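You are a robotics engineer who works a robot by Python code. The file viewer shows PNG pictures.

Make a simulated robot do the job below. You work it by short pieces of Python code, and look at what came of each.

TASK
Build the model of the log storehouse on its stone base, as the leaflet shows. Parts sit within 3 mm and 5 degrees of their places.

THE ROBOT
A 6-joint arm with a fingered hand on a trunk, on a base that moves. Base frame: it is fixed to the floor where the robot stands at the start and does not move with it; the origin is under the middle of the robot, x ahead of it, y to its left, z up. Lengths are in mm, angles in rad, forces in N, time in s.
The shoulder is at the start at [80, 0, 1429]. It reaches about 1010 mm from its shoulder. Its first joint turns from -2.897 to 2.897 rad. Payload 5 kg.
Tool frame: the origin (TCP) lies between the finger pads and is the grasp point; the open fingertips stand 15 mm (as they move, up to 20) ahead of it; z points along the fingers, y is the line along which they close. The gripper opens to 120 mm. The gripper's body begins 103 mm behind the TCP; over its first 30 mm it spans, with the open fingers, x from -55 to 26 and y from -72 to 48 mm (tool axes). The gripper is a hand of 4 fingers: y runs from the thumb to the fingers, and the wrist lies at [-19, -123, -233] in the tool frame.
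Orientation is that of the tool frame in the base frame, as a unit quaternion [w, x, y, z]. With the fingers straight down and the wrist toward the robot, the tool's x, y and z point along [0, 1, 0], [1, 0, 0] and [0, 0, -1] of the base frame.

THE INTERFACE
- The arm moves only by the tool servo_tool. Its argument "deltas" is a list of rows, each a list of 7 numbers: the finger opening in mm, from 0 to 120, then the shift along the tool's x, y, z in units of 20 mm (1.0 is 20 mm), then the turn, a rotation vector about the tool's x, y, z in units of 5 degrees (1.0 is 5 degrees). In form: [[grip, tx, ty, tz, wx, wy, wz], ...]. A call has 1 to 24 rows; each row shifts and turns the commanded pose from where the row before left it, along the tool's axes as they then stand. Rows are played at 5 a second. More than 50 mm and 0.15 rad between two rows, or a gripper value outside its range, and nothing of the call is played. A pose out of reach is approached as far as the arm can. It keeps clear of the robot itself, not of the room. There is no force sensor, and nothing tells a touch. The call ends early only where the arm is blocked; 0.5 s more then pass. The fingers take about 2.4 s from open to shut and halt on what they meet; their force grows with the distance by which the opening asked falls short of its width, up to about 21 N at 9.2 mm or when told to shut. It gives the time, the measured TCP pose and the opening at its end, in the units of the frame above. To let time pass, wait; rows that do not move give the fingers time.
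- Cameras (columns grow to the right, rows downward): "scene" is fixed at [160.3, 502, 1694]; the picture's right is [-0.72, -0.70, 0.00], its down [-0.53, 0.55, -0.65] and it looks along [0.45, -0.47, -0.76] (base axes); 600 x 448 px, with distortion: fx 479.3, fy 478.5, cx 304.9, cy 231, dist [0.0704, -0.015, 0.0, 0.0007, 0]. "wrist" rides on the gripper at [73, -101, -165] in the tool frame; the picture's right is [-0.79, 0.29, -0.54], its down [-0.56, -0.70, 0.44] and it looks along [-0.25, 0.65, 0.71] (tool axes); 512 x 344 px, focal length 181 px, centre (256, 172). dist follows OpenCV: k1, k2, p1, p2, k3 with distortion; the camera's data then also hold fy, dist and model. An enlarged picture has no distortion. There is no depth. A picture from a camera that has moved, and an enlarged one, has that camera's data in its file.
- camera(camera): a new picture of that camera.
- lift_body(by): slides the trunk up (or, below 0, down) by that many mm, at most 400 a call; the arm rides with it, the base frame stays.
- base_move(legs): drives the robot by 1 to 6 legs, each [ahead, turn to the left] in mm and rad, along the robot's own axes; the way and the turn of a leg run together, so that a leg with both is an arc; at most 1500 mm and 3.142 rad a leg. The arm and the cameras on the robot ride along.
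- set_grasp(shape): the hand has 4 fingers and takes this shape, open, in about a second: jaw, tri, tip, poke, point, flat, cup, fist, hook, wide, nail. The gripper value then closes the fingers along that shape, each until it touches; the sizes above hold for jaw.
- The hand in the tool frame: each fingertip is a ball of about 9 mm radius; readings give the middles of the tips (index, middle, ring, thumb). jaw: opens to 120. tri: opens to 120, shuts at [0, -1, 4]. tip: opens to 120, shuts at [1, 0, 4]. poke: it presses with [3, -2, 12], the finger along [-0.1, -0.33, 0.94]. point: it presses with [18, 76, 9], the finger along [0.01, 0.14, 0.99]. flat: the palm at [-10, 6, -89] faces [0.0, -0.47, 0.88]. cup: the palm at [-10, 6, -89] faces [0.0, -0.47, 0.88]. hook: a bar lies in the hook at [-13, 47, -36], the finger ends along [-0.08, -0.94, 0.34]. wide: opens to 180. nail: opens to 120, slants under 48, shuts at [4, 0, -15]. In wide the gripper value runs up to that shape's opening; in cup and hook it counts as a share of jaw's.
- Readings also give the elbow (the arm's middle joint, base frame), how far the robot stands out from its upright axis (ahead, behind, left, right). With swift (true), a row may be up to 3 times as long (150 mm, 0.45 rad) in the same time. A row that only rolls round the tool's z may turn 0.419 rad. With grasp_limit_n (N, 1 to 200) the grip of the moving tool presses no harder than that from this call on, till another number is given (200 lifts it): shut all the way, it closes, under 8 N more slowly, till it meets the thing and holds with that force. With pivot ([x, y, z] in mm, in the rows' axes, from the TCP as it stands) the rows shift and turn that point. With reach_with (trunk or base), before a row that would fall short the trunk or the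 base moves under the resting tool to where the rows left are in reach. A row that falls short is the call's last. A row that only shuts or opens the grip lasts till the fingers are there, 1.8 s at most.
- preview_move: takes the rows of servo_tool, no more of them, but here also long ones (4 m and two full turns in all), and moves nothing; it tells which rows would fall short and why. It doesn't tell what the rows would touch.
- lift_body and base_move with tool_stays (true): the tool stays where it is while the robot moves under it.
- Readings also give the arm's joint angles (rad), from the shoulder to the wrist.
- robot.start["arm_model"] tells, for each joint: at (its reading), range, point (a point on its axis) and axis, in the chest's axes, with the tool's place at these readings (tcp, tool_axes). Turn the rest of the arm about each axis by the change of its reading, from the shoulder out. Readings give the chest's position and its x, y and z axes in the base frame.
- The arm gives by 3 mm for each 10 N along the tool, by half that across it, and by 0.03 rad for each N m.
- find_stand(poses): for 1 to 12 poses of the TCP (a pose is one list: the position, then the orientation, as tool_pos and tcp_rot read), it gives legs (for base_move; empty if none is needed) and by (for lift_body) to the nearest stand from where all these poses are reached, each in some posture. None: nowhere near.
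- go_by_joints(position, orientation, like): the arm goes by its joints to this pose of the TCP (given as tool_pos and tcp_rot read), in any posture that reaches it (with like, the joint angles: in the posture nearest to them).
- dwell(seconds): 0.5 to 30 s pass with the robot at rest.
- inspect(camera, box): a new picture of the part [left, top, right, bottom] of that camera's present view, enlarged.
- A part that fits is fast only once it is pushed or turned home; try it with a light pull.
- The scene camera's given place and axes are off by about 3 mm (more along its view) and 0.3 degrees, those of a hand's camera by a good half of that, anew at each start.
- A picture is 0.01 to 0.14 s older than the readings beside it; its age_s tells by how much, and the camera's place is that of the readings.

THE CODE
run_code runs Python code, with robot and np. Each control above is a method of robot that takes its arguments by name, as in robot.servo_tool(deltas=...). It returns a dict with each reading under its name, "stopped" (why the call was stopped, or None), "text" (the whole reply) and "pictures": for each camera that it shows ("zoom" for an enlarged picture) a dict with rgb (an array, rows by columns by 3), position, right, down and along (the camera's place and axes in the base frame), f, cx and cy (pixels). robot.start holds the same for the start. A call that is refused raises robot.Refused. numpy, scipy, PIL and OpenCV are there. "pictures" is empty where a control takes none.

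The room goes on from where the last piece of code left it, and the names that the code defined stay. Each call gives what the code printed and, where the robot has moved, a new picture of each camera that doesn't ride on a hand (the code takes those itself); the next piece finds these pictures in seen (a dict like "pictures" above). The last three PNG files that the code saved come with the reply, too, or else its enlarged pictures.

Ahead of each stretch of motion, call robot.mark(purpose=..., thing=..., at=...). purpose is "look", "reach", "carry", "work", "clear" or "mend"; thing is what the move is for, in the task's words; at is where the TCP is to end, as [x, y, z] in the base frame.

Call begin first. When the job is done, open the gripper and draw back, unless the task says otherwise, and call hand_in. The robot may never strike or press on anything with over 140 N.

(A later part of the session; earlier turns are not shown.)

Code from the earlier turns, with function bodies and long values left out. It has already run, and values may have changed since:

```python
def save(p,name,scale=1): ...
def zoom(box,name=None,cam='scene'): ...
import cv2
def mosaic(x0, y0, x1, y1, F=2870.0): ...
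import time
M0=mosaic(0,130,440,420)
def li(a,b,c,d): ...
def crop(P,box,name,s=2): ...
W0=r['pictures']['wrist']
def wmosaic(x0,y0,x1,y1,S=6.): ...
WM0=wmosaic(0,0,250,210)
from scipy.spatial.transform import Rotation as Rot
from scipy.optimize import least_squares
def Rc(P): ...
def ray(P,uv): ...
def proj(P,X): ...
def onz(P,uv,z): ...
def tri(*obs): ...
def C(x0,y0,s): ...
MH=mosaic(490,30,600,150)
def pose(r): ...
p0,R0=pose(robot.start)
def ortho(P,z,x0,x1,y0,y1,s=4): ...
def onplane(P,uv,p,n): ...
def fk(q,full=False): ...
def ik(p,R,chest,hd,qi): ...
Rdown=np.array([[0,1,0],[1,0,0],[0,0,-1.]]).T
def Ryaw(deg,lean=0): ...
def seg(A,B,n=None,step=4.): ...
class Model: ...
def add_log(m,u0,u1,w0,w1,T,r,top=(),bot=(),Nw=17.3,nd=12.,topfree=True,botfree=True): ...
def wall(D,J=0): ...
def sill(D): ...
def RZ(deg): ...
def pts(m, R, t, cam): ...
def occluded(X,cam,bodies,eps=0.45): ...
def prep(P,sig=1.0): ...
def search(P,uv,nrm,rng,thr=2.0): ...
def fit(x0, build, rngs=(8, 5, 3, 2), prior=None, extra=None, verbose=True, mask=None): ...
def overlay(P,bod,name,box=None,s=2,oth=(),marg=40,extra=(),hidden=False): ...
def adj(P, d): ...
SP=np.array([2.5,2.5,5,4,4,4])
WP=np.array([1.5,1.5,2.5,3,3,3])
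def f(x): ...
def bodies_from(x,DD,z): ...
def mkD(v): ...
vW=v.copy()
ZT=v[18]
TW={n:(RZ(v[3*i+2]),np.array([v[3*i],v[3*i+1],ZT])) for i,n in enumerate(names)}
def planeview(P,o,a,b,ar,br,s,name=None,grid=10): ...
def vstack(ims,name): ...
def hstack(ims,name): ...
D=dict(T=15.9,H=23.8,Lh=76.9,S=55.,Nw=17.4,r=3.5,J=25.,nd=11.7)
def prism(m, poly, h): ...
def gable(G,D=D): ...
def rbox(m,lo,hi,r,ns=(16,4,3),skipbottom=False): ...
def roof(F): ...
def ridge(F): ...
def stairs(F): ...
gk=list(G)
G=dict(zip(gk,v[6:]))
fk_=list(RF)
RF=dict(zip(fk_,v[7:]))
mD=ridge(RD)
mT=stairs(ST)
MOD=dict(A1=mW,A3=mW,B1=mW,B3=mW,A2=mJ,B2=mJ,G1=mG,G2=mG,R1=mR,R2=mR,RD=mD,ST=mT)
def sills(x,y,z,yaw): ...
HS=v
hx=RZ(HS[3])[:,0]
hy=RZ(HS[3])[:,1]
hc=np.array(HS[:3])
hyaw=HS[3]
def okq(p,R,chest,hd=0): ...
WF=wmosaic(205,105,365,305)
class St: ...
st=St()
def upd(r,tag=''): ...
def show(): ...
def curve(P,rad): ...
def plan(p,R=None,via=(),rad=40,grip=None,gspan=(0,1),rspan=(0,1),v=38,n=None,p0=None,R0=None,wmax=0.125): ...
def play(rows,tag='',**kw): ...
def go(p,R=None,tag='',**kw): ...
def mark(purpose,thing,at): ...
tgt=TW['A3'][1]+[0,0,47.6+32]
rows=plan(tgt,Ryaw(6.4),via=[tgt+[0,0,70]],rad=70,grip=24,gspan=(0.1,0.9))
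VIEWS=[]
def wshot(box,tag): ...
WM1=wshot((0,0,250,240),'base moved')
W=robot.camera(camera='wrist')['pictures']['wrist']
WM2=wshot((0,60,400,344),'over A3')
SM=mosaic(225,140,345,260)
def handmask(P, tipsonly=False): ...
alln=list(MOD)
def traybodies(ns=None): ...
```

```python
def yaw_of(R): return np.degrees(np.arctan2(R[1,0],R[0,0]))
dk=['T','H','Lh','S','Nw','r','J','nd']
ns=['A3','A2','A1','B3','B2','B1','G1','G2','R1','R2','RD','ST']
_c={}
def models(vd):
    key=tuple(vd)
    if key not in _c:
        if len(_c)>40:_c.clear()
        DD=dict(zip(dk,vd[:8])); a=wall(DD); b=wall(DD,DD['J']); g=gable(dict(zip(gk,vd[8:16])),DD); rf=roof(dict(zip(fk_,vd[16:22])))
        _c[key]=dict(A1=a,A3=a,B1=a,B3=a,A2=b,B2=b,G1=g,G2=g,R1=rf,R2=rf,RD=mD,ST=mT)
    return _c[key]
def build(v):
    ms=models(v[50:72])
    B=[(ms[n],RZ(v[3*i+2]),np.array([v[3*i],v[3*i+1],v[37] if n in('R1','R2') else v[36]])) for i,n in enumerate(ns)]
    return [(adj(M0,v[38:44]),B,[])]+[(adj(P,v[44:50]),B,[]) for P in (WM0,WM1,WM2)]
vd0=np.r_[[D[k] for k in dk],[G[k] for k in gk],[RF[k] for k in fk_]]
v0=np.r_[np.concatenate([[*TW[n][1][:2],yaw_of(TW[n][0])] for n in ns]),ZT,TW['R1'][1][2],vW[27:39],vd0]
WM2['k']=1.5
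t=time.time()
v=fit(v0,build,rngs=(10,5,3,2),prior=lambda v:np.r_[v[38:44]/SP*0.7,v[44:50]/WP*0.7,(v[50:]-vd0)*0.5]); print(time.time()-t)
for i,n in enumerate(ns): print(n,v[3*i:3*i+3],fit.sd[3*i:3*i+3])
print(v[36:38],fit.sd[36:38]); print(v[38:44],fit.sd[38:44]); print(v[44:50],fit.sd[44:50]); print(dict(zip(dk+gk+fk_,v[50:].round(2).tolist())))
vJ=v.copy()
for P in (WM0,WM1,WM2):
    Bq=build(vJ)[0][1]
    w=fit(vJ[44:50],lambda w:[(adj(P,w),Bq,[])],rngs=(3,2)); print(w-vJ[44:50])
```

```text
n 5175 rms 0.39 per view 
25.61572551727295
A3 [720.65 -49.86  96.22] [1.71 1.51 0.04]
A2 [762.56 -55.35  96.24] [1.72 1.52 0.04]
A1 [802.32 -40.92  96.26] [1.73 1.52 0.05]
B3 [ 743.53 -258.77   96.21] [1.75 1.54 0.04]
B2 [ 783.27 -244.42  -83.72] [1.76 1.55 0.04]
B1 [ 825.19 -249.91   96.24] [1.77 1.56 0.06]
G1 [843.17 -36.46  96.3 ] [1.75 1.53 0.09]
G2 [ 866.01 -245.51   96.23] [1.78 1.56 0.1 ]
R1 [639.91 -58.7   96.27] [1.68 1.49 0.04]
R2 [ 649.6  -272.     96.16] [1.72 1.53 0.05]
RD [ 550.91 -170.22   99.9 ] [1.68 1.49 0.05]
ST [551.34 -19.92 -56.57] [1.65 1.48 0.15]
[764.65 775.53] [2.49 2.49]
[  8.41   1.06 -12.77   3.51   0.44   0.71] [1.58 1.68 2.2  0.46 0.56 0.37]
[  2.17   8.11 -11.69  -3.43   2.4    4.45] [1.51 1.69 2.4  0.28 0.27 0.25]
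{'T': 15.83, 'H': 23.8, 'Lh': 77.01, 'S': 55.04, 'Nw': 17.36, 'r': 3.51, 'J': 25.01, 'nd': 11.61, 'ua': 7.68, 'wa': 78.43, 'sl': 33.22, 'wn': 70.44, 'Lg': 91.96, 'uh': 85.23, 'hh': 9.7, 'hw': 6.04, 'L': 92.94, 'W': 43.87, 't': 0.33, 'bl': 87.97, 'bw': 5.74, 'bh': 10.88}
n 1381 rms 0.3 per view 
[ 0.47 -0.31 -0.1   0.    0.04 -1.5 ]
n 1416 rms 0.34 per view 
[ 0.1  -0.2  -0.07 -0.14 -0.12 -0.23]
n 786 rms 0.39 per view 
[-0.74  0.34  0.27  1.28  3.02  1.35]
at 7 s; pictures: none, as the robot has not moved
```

```python
WM0['tool']=(p0,R0); WM0['tips']=np.array(robot.start['fingertips']); VIEWS.insert(0,WM0)
def cam_in_tool():
    t=np.mean([P['tool'][1].T@(P['position']-P['tool'][0]) for P in VIEWS]+[np.array([73,-101,-165.])],0)
    R=Rot.from_matrix([P['tool'][1].T@Rc(P) for P in VIEWS]).mean().as_matrix(); return t,R
CT,CR=cam_in_tool(); print(CT,CR)
def toolof(P):
    R=Rc(P)@CR.T; return P['position']-R@CT,R
def circ(P,c,r,a0,a1):
    c=np.array(c,float)
    for rng in (6,3,2):
        a=np.radians(np.linspace(a0,a1,30)); n=np.stack([np.cos(a),np.sin(a)],1)
        s,ok,b=search(P,c+r*n,n,rng); q=(c+(r+s)[:,None]*n)[ok]
        x=least_squares(lambda x:np.linalg.norm(q-x[:2],axis=1)-x[2],[*c,r],loss='soft_l1',f_scale=0.5).x; c,r=x[:2],x[2]
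    return c,r
obs=[]
for P,Pw,i,c,r,a0,a1 in [(WM2,WM2,0,(1533,826),43,40,200),(WF,WM0,0,(343,368),34,60,210),(WF,WM0,1,(418,421),34,50,200),(SM,WM2,0,(372,422),20,-20,140),(MH,WM0,0,(90,458),22,30,190)]:
    c,r=circ(P,c,r,a0,a1); p,R=toolof(Pw); X=p+R@Pw['tips'][i]
    dist=np.linalg.norm(X-P['position']); print(c,r,'r mm',r/P['f']*dist,'pred',proj(P,X)); obs.append((P,Pw,i,c))
NP=np.array([.5,.5,.5,1.5,1.5,1.5])
def build(v):
    ms=models(v[50:72])
    B=[(ms[n],RZ(v[3*i+2]),np.array([v[3*i],v[3*i+1],v[37] if n in('R1','R2') else v[36]])) for i,n in enumerate(ns)]
    return [(adj(M0,v[38:44]),B,[])]+[(adj(P,v[44:50]+v[72+6*k:78+6*k]),B,[]) for k,P in enumerate((WM0,WM1,WM2))]
def prior(v):
    o=[v[38:44]/SP,v[44:50]/WP,(v[50:72]-vd0)*0.5,v[72:]/np.tile(NP,3)]
    for P,Pw,i,c in obs:
        p,R=toolof(Pw); X=p+R@Pw['tips'][i]; Q=adj(P,v[38:44] if P['f']>2000 else v[44:50])
        o.append((proj(Q,X)-c)/P['f']*np.linalg.norm(X-P['position'])/0.8)
    return np.concatenate(o)
v1=np.r_[v0,np.zeros(18)]; v1[50:72]=vJ[50:72]; v1[68]=4; vd0[18]=4
v=fit(v1,build,rngs=(10,5,3,2),prior=prior)
for i,n in enumerate(ns): print(n,v[3*i:3*i+3],fit.sd[3*i:3*i+3])
print(v[36:38],fit.sd[36:38]); print(v[38:44],fit.sd[38:44]); print(v[44:50],fit.sd[44:50]); print(dict(zip(dk+gk+fk_,v[50:72].round(2).tolist()))); print(v[72:].reshape(3,6)); print(prior(v)[-10:]*0.8)
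vJ=v.copy()
```

```text
[  74.01  -99.98 -165.13] [[-0.79 -0.56 -0.25]
 [ 0.29 -0.7   0.65]
 [-0.54  0.44  0.71]]
[1533.32  826.24] 43.85389672412819 r mm 8.901015116635621 pred [1534.84  834.09]
[346.05 363.85] 38.90244588560663 r mm 8.859266281318385 pred [345.14 377.83]
[419.54 419.34] 37.59920366235252 r mm 8.835620159342836 pred [417.67 426.89]
[371.59 421.01] 20.684293342292662 r mm 8.489775425238495 pred [364.63 414.38]
[ 90.8  455.61] 25.534043777286353 r mm 10.341154409717452 pred [ 92.47 449.98]
n 5214 rms 0.34 per view 
A3 [731.48 -46.09  96.3 ] [0.74 0.67 0.07]
A2 [773.34 -51.53  96.31] [0.75 0.69 0.07]
A1 [813.02 -37.07  96.32] [0.77 0.7  0.08]
B3 [ 754.57 -254.63   96.25] [0.72 0.69 0.07]
B2 [ 794.23 -240.26  -83.68] [0.73 0.7  0.07]
B1 [ 836.12 -245.65   96.29] [0.75 0.72 0.08]
G1 [853.75 -32.57  96.3 ] [0.78 0.71 0.1 ]
G2 [ 876.86 -241.16   96.32] [0.77 0.73 0.11]
R1 [651.   -54.99  96.31] [0.72 0.66 0.07]
R2 [ 660.98 -268.01   96.27] [0.7  0.67 0.07]
RD [ 562.17 -166.67   99.99] [0.68 0.66 0.07]
ST [562.35 -16.57 -56.38] [0.71 0.66 0.16]
[758.02 768.65] [0.86 0.86]
[-0.42  1.53 -2.71  3.39 -0.89 -0.05] [1.16 0.69 1.19 0.46 0.91 0.81]
[-0.97  1.44  0.58 -2.18  2.81  3.24] [0.43 0.46 1.07 1.04 0.95 1.08]
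{'T': 15.81, 'H': 23.77, 'Lh': 76.87, 'S': 54.96, 'Nw': 17.32, 'r': 3.51, 'J': 24.96, 'nd': 11.6, 'ua': 7.67, 'wa': 78.38, 'sl': 33.25, 'wn': 70.41, 'Lg': 91.75, 'uh': 85.05, 'hh': 9.74, 'hw': 5.99, 'L': 92.85, 'W': 43.86, 't': 0.22, 'bl': 87.88, 'bw': 5.79, 'bh': 10.87}
[[-0.06 -0.43  0.03  0.09 -0.85 -1.02]
 [-0.38 -0.36 -0.02 -0.13 -1.2   0.18]
 [ 0.05  0.73 -0.03 -0.    2.19  1.72]]
[ 0.78 -0.28  0.07  1.15 -0.11 -0.31 -1.27 -0.13  0.68  0.94]
at 7 s; pictures: none, as the robot has not moved
```

```python
dS=vJ[38:44]; dW=vJ[44:50]; ZT=vJ[36]
D=dict(zip(dk,vJ[50:58])); G=dict(zip(gk,vJ[58:66])); RF=dict(zip(fk_,vJ[66:72])); RF['t']=4.
mW=wall(D); mJ=wall(D,D['J']); mS=sill(D); mG=gable(G,D); mR=roof(RF)
MOD=dict(A1=mW,A3=mW,B1=mW,B3=mW,A2=mJ,B2=mJ,G1=mG,G2=mG,R1=mR,R2=mR,RD=mD,ST=mT)
TW={n:(RZ(vJ[3*i+2]),np.array([vJ[3*i],vJ[3*i+1],vJ[37] if n in('R1','R2') else ZT])) for i,n in enumerate(ns)}
S0=adj(M0,dS)
pt,Rt=toolof(WM2); print('tool by camera',pt,'read',st.p)
a_=C(0,0,1.8); b_=C(1000,300,1.3)
for nm,a,b in [('PIP',(551,619),(831,398)),('DIP',(599,712),(721,548)),('tIP',(823,815),(606,932)),('tMCP',(852,724),(750,930)),('itip',(669,759),(694,685))]:
    X,e=tri((adj(SM,dS),a_(*a)),(adj(WM2,dW),b_(*b))); print(nm,Rt.T@(X-pt),round(e,2))
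print('A3 top middle in tool',Rt.T@(TW['A3'][1]+[0,0,2*D['H']]-pt))
def build(v): return [(S0,sills(*v),[]),(adj(WM0,dW+vJ[72:78]),sills(*v),[]),(adj(WM1,dW+vJ[78:84]),sills(*v),[]),(adj(WM2,dW+vJ[84:90]),sills(*v),[])]
v=fit(HS,build,rngs=(12,8,5,3,2)); print(v,fit.sd); HS=v
v=fit(HS,lambda v:[(S0,sills(*v),[])],rngs=(5,3,2)); print(v,fit.sd)
overlay(S0,sills(*HS),'a.png',s=2)
```

```text
tool by camera [734.16 -45.64 839.7 ] read [733.2 -46.1 838.9]
PIP [ 17.37  36.54 -42.49] 0.04
DIP [ 13.4   27.53 -14.93] 0.2
tIP [ 13.93 -36.39 -23.71] 0.14
tMCP [ 19.12 -48.64 -64.55] 0.12
itip [ 3.12 16.32  1.7 ] 0.05
A3 top middle in tool [-0.16 -2.59 34.16]
n 300 rms 0.4 per view [(0, 0, 130), (0, 1, 117), (1, 0, 0), (1, 1, 38), (2, 0, 0), (2, 1, 0), (3, 0, 0), (3, 1, 15)]
[621.58 234.72 795.57   7.83] [0.04 0.04 0.07 0.03]
n 247 rms 0.4 per view [(0, 0, 130), (0, 1, 117)]
[621.62 234.69 795.41   7.81] [0.23 0.14 0.47 0.03]
at 7 s; pictures: a.png
```

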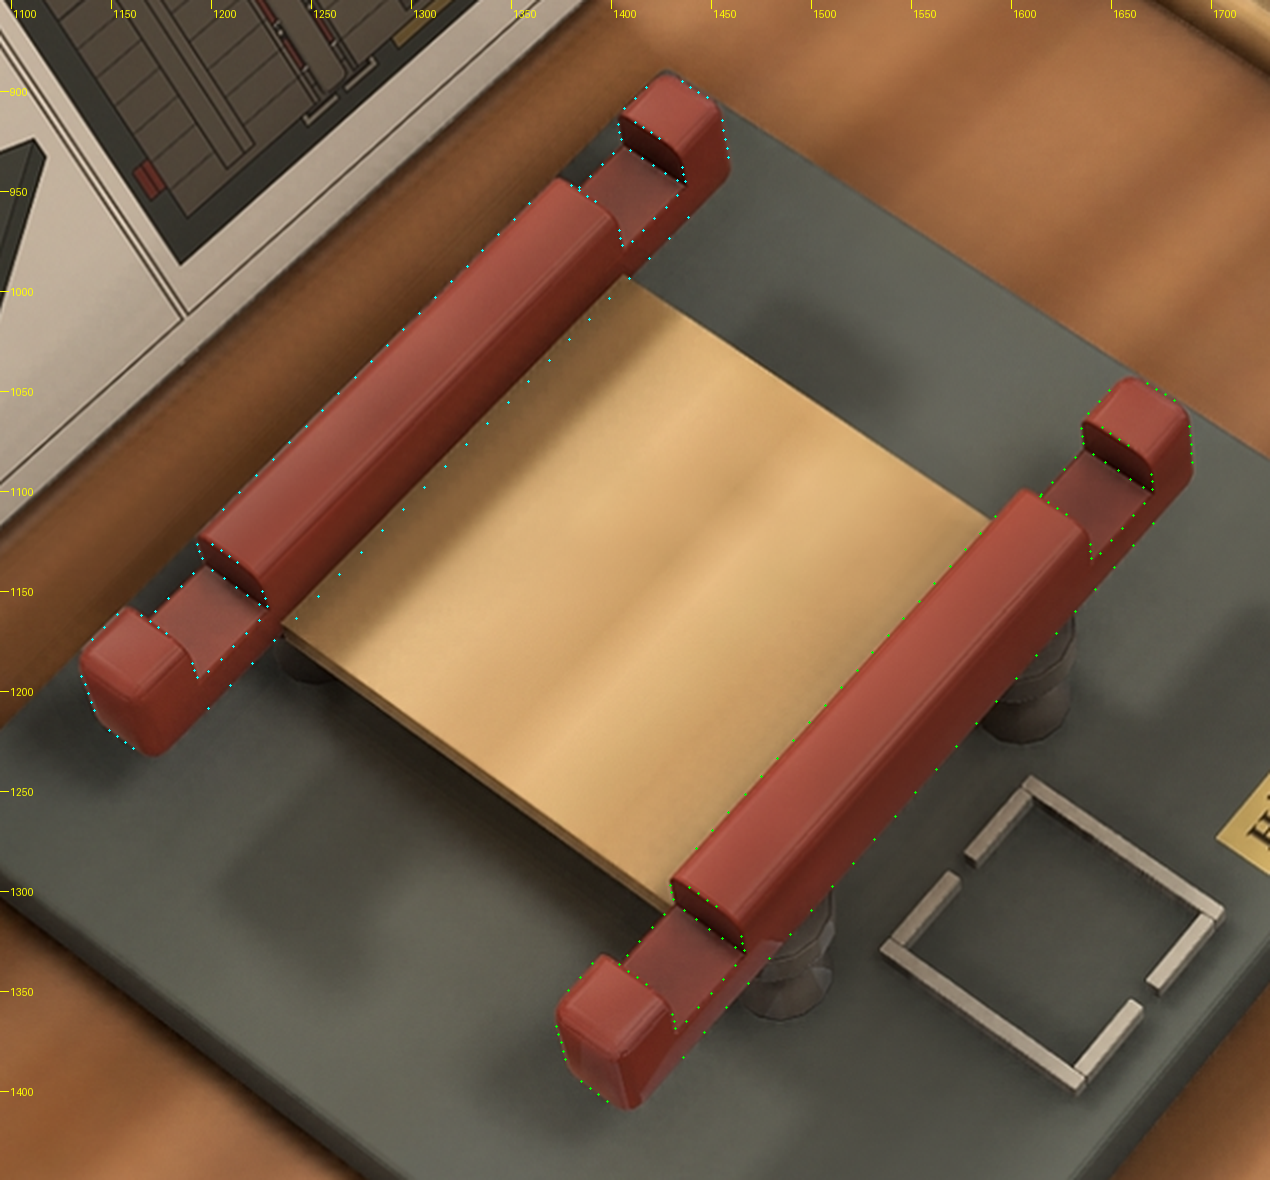

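```python
def upd(r,tag=''):
    st.r=r; st.pr,st.Rr=pose(r)
    st.W=robot.camera(camera='wrist')['pictures']['wrist']; st.p,st.R=toolof(st.W)
    st.log.append((tag,r['time_s'],st.p.copy(),st.R.copy(),r['gripper_width'],st.pr,st.Rr))
    if r['stopped']: print('STOPPED',r['stopped'],r['text'])
    return r
def show():
    r=st.r; e=Rot.from_matrix(st.R@Rdown.T)
    print('t',r['time_s'],'p',st.p,'read-cam',st.pr-st.p,'zyx',e.as_euler('ZYX',degrees=True),'grip',r['gripper_width'],'tips',r['fingertips'],'q',r['joint angles'],'chest',r['chest position'])
upd(st.r); show()
def wshot(box,tag=''):
    P=wmosaic(*box); P['tool']=(st.p.copy(),st.R.copy()); P['tag']=tag; P['tips']=np.array(st.r['fingertips']); handmask(P)
    return P
gp=np.array([0.3,-0.6,4.2])
Rg=Ryaw(6.3,-4); pg=TW['A3'][1]+[0,0,2*D['H']-8]-Rg@gp
print(pg)
go(pg,Rg,grip=21.5,gspan=(0,0.5),rspan=(0,0.7),via=[pg+[0,0,14]],rad=12,v=10)
P=wshot((130,130,330,290)); 
w=fit(dW,lambda w:[(adj(P,w),traybodies(['A3','A2','A1','R1','B3']),traybodies(['G1']))],rngs=(10,5,3,2)); print(w-dW)
overlay(adj(P,w),traybodies(['A3','A2','A1']),'a.png',box=[100,100,1100,900],s=1.3)
SM=mosaic(245,175,325,255); crop(SM,[0,0,479,479],'b.png',2.4)
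```

```text
t 7.2 p [734.16 -45.64 839.7 ] read-cam [-0.96 -0.46 -0.8 ] zyx [6.68 0.19 0.03] grip 23.8 tips [[0.9, 19.7, 5.4], [-11.1, -4.2, -55.5], [-32.7, -8.4, -65.1], [-0.4, -22.0, 3.0]] q [0.173, 0.223, 0.0, 1.555, 0.185, -1.161, -0.304] chest [72.9, 0.6, 1429.9]
[731.82 -46.36 801.78]
t 8.7 p [730.11 -46.44 802.58] read-cam [-0.01  0.44 -1.08] zyx [ 6.19 -4.28  0.16] grip 22.9 tips [[2.5, 19.1, 4.9], [-11.1, -4.2, -55.5], [-32.7, -8.4, -65.1], [0.1, -21.4, 2.9]] q [0.188, 0.171, 0.0, 1.484, 0.236, -0.97, -0.354] chest [72.7, 0.6, 1429.9]
rows 6 miss [-1.71 -0.09  0.8 ] deg [ 0.19 -0.26 -0.1 ]
tile (344, 512, 3) 1087.9 67.8 -364.3 244.66666666666669 232.66666666666666
n 293 rms 0.48 per view [(0, 0, 94), (0, 1, 71), (0, 2, 71), (0, 3, 34), (0, 4, 23)]
[ 1.19 -0.32  0.95 -1.27 -1.49 -0.86]
at 9 s; pictures: scene, a.png, b.png
```

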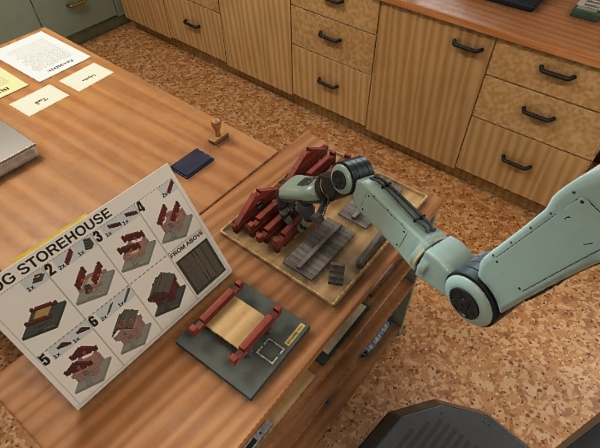

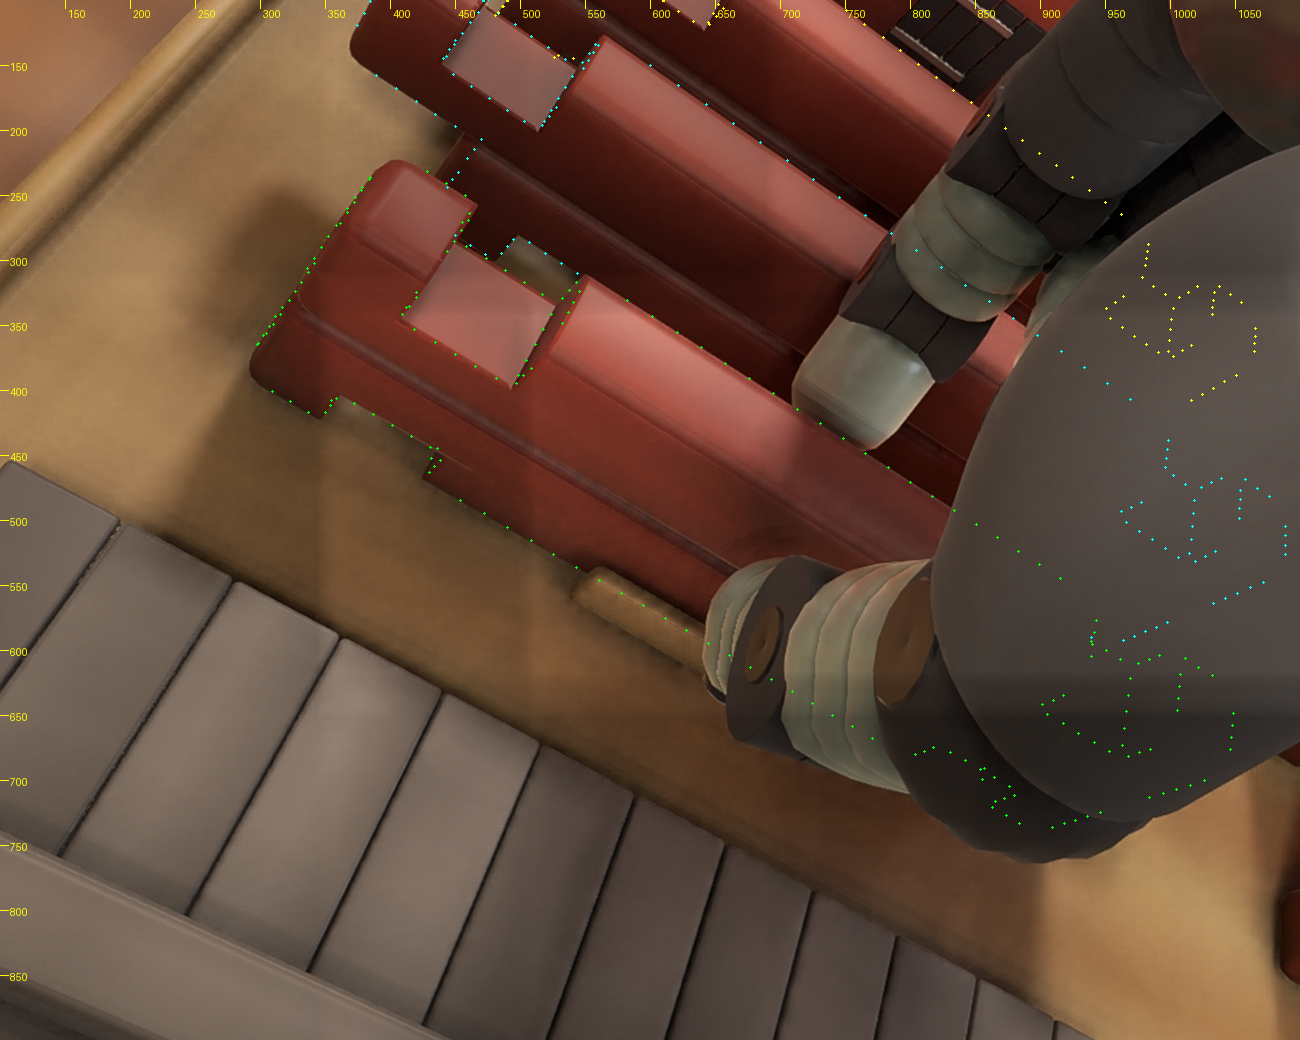

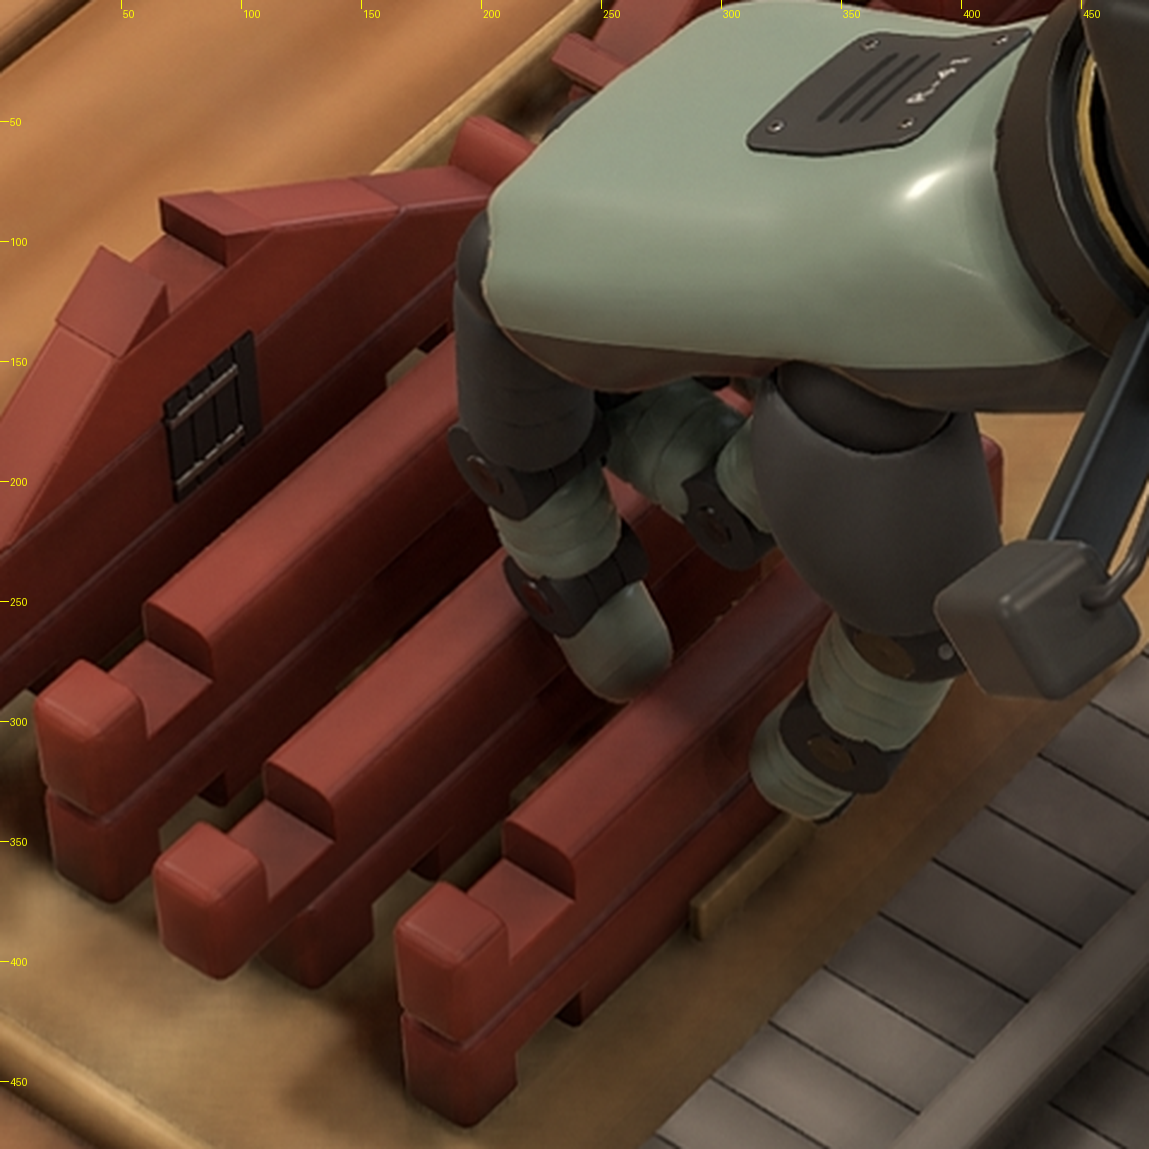

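```python
CTt=CT+CR@dW[:3]; CRt=CR@Rot.from_rotvec(dW[3:]*1e-3).as_matrix()
def tooltrue(Q):
    R=Rc(Q)@CRt.T; return Q['position']-R@CTt,R
pt,Rt=tooltrue(adj(P,w)); print(pt,st.p)
rel=Rt.T@(TW['A3'][1]+[0,0,2*D['H']-8]-pt); print('grasp point in tool',rel)
```

```text
[731.1  -47.26 802.54] [730.11 -46.44 802.58]
grasp point in tool [1.11 0.15 5.02]
at 9 s; pictures: none, as the robot has not moved
```

```python
play([[17,0,0.035,0.05,0,0,0],[0,0,0,0,0,0,0]],'close A3')
def pose6(v,R,t): return Rot.from_rotvec(np.radians(v[3:6])).as_matrix()@R,t+v[:3]
def dpose(Ra,ta,Rb,tb):
    # pose a against b, in b's axes: mm, degrees
    return np.r_[Rb.T@(ta-tb),np.degrees(Rot.from_matrix(Rb.T@Ra).as_rotvec())]
P=wshot((130,130,330,290))
def build(v): return [(adj(P,v[:6]),traybodies(['A2','A1','R1','B3'])+[(mW,*pose6(v[6:],*TW['A3']))],traybodies(['G1']))]
v=fit(np.r_[w,np.zeros(6)],build,rngs=(8,5,3,2)); print(v[:6]-dW,v[6:],fit.sd[6:])
overlay(*build(v)[0][:2],'a.png',box=[100,100,1100,900],s=1.3)
pt,Rt=tooltrue(adj(P,v[:6])); Ra,ta=pose6(v[6:],*TW['A3']); print(pt,dpose(Ra,ta,Rt,pt))
```

```text
t 10.0 p [731.07 -46.35 799.38] read-cam [ 0.93 -0.15 -0.18] zyx [ 6.13 -4.17  0.07] grip 12.8 tips [[2.4, 12.6, 5.5], [-10.6, -4.0, -59.2], [-33.5, -8.2, -68.6], [0.1, -14.6, 2.9]] q [0.185, 0.173, 0.0, 1.477, 0.234, -0.965, -0.353] chest [72.8, 0.7, 1429.9]
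tile (344, 512, 3) 1087.9 67.8 -364.3 244.66666666666669 232.66666666666666
n 250 rms 0.46 per view [(0, 0, 73), (0, 1, 70), (0, 2, 34), (0, 3, 19), (0, 4, 54)]
[ 1.77 -0.82 -0.06  0.47 -3.17 -0.38] [-0.2   0.22  0.47 -0.33  5.1   2.73] [0.41 0.1  0.74 0.17 0.77 0.22]
[731.97 -46.65 800.5 ] [   0.71   -3.59   41.87 -170.76    4.13    0.21]
at 10 s; pictures: scene, a.png
```

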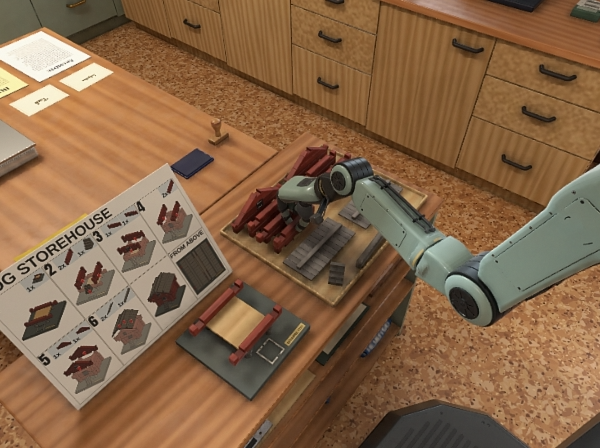

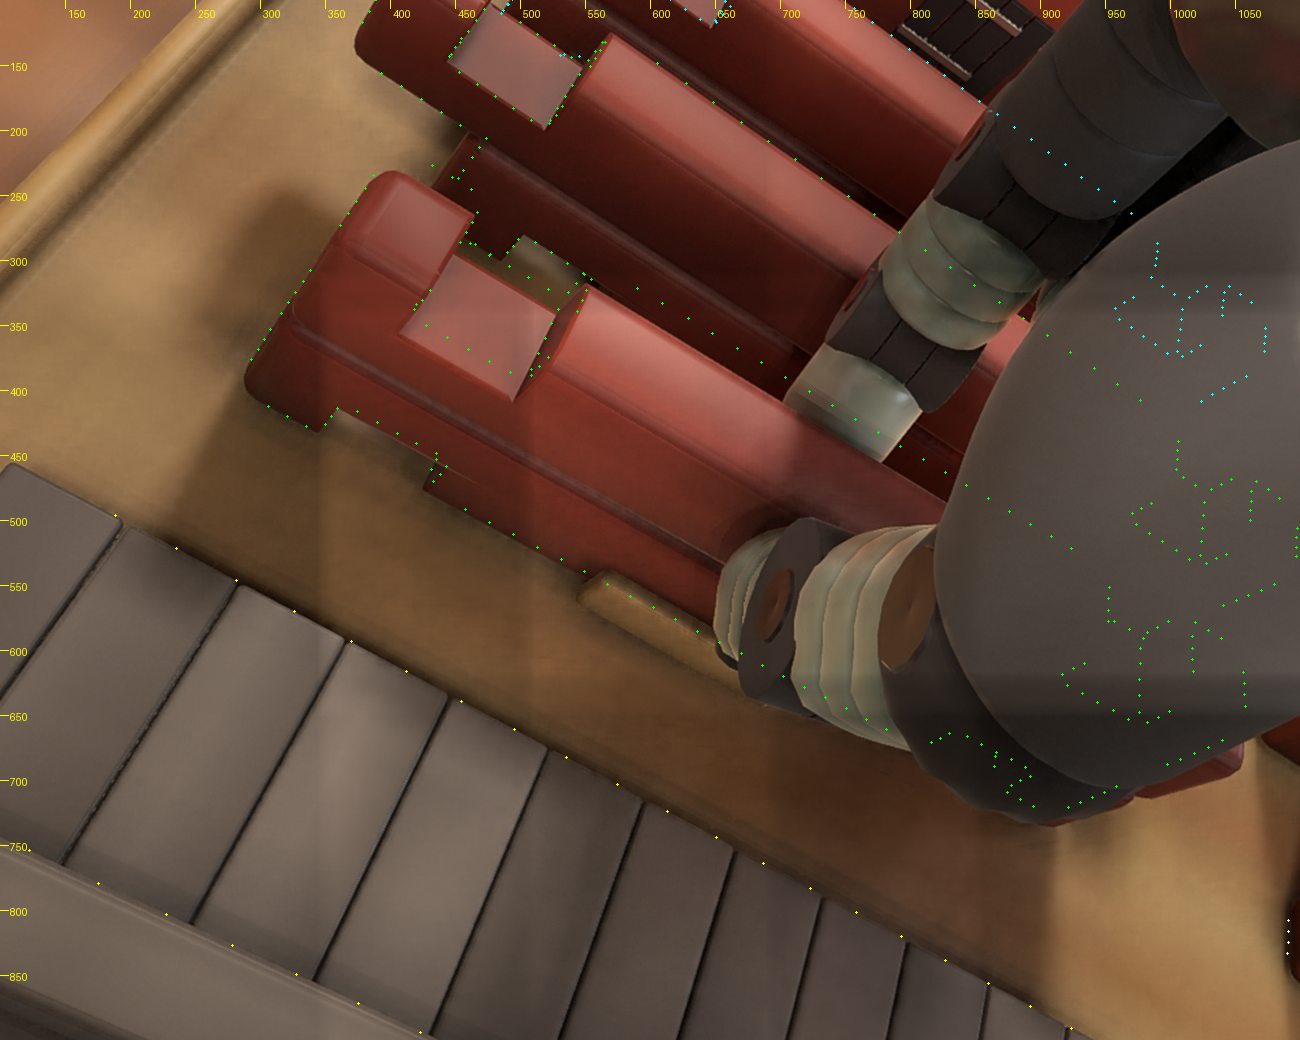

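```python
def housepose(HS):
    global hx,hy,hc,hyaw
    hyaw=HS[3]; hx=RZ(hyaw)[:,0]; hy=RZ(hyaw)[:,1]; hc=np.array(HS[:3])
housepose(HS)
def inv(R,t): return R.T,-R.T@t
def mul(A,B): return A[0]@B[0],A[0]@B[1]+A[1]
inh=mul(inv(Rt,pt),pose6(np.array([0,0,0,0,0,3.]),*TW['A3']))
def toolfor(R,t,inh): return mul((R,t),inv(*inh))
goal=(RZ(hyaw+180),hc+55*hy)
Rh,ph=toolfor(goal[0],goal[1]+[0,0,D['H']+14],inh); print(ph,yaw_of(Rh@Rdown.T))
mark('carry','side wall (step 2)',ph-[0,0,D['H']+14])
a=st.p+[0,0,105]; b=ph+[0,0,28]
rows=plan(ph,Rh,via=[a,b],rad=[(50,70),(70,25)],rspan=(0.17,0.9),v=32)
print(len(rows),np.array([p for p,R in plan.poses]),robot.preview_move(deltas=rows.tolist())['text'])
```

```text
[614.65 289.67 875.82] 94.77301098986409
24 [[731.07 -46.35 805.81]
 [731.07 -46.35 815.47]
 [731.07 -46.35 828.08]
 [731.07 -46.35 843.33]
 [730.95 -46.   860.93]
 [729.05 -40.52 879.55]
 [724.07 -26.14 894.28]
 [717.04  -5.85 901.93]
 [709.2   16.77 904.22]
 [701.02  40.36 904.24]
 [692.66  64.51 904.2 ]
 [684.2   88.94 904.16]
 [675.73 113.37 904.12]
 [667.37 137.51 904.08]
 [659.19 161.11 904.04]
 [651.31 183.86 904.  ]
 [643.81 205.51 903.96]
 [636.79 225.77 903.91]
 [630.36 244.33 903.14]
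 [624.64 260.84 900.96]
 [619.83 274.72 896.97]
 [616.32 284.85 890.48]
 [614.78 289.3  882.22]
 [614.65 289.67 875.82]] every row is in reach
fingertips at the last pose, as now bent (base frame): [[614.0, 303.0, 872.0], [629.0, 282.0, 934.0], [651.0, 279.0, 944.0], [618.0, 275.0, 872.0]]
at 10 s; pictures: scene
```

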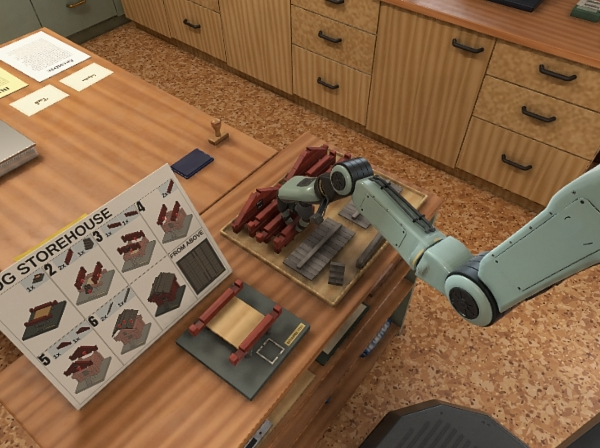

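```python
play(rows,'carry A3'); print(st.p-ph)
W=st.W; save(W,'a.png',2.5)
SM=mosaic(170,265,320,400); crop(SM,[0,0,898,808],'b.png',1.4)
```

```text
t 15.1 p [618.22 289.3  875.77] read-cam [-2.52  0.1   0.63] zyx [94.55 -4.2   0.2 ] grip 10.8 tips [[2.4, 12.6, 5.5], [-11.6, -2.0, -69.9], [-33.5, -5.9, -78.0], [1.1, -15.4, 3.1]] q [-0.293, 0.353, 0.0, 1.447, 0.7, -1.606, -1.257] chest [72.6, 0.8, 1429.9]
[ 3.56 -0.38 -0.05]
at 15 s; pictures: scene, a.png, b.png
```

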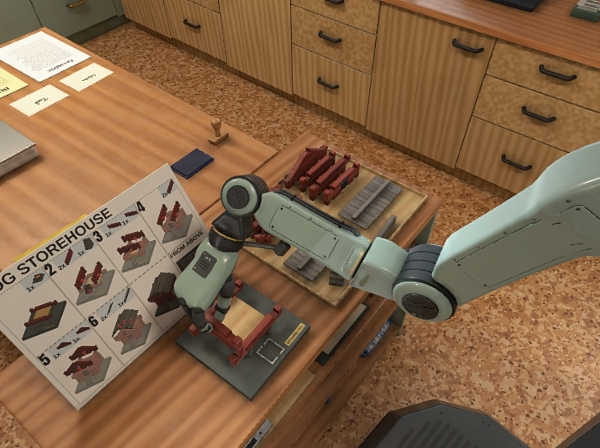

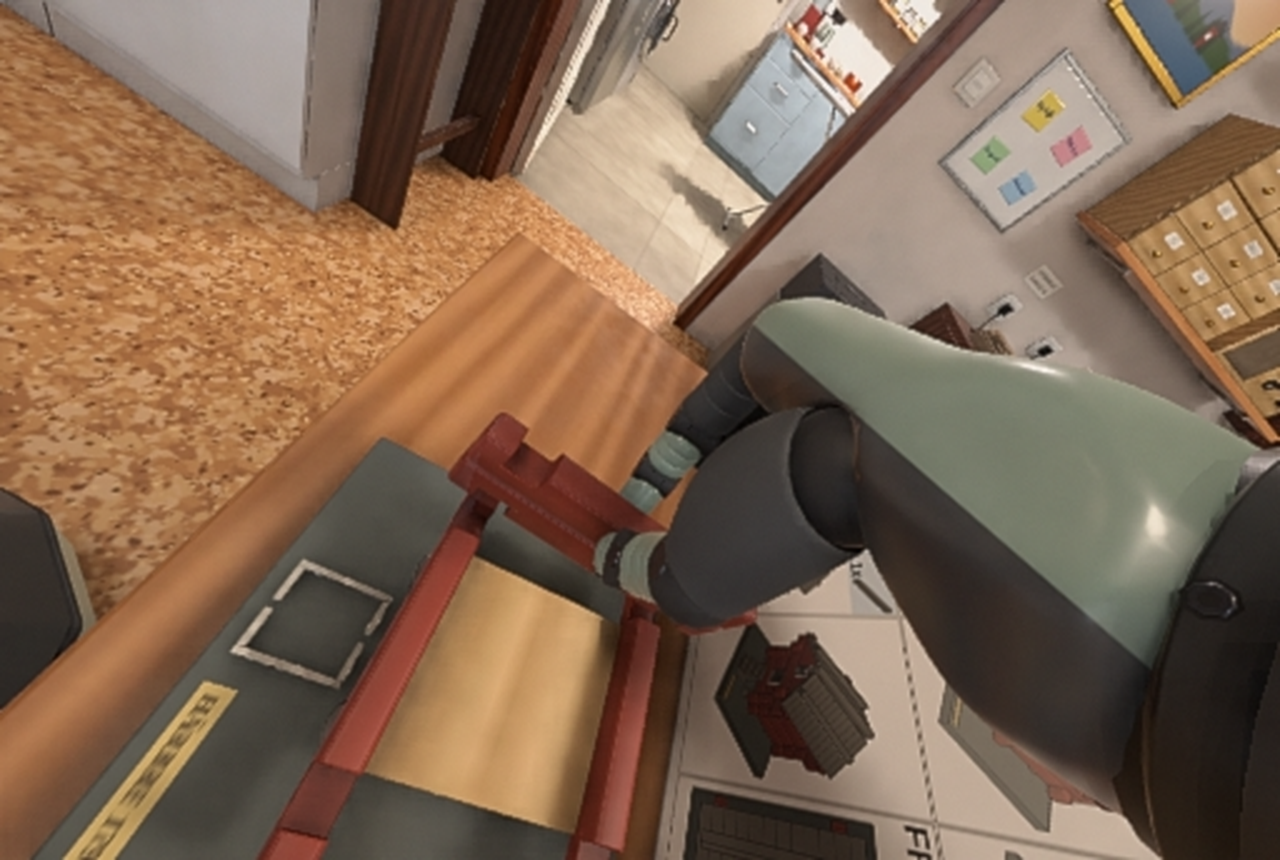

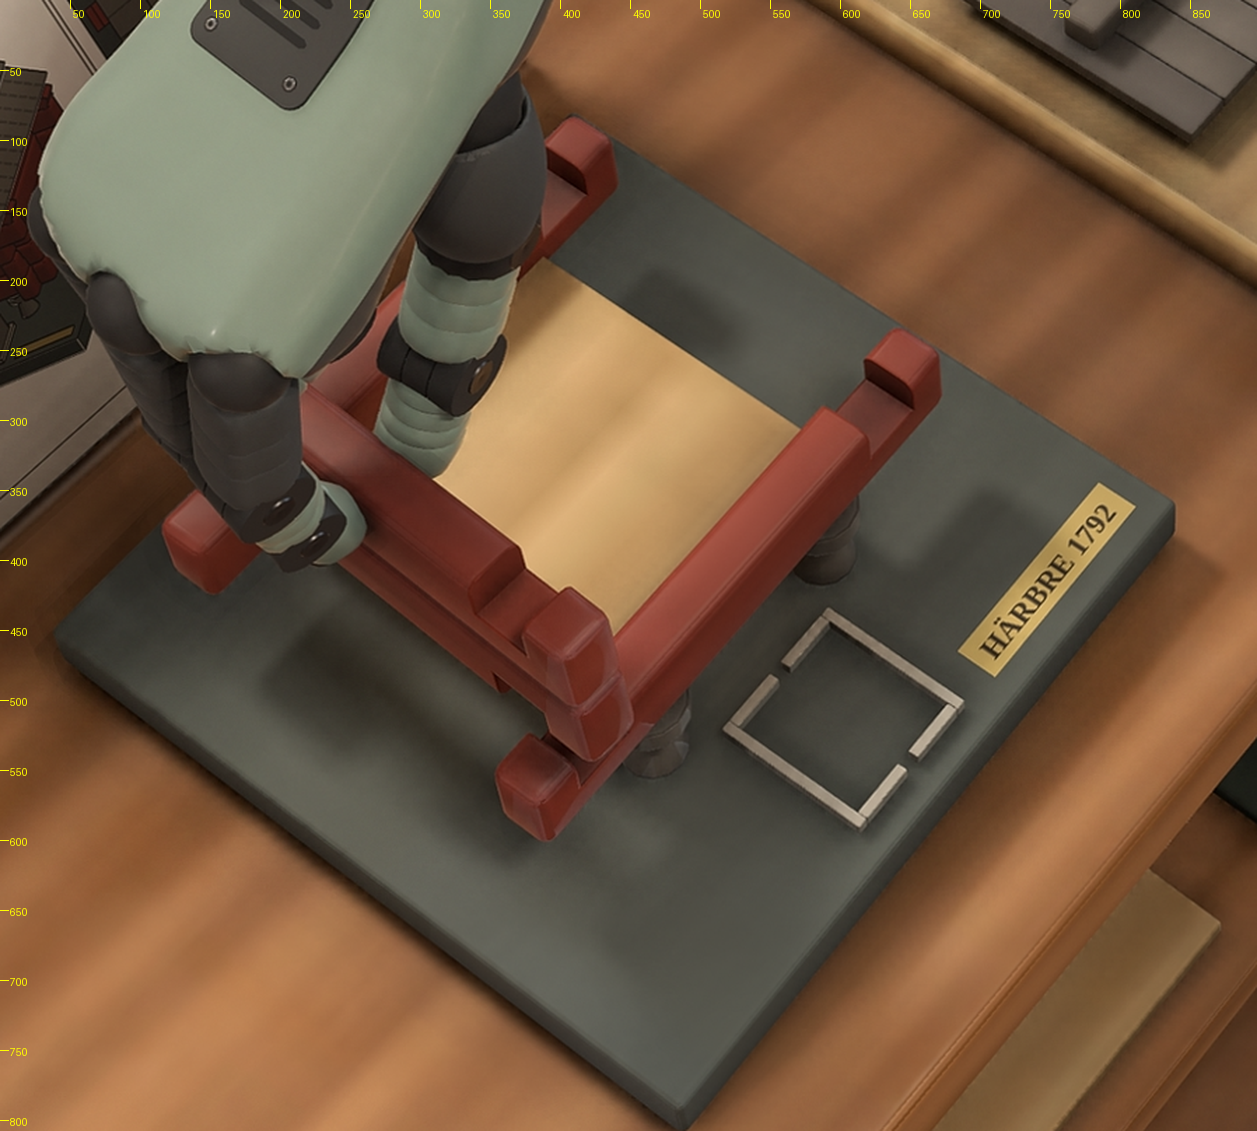

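```python
P=wshot((60,150,320,344))
w=fit(dW,lambda w:[(adj(P,w),sills(*HS),[(mW,*mul((st.R,st.p),inh))])],rngs=(20,12,6,3,2)); print(w-dW,fit.sd)
overlay(adj(P,w),sills(*HS),'a.png',box=[0,0,1560,1164],s=0.9)
crop(P,[650,50,1500,700],'b.png',1.7)
crop(SM,[150,230,520,620],'c.png',3.3)
```

```text
tile (344, 512, 3) 1087.9 127.8 -688.4 234.66666666666669 286.6666666666667
n 137 rms 0.45 per view [(0, 0, 92), (0, 1, 45)]
[-0.16 -2.69  0.03  0.95  0.07 -0.81] [0.57 0.43 0.29 1.94 2.01 1.43]
at 15 s; pictures: a.png, b.png, c.png
```

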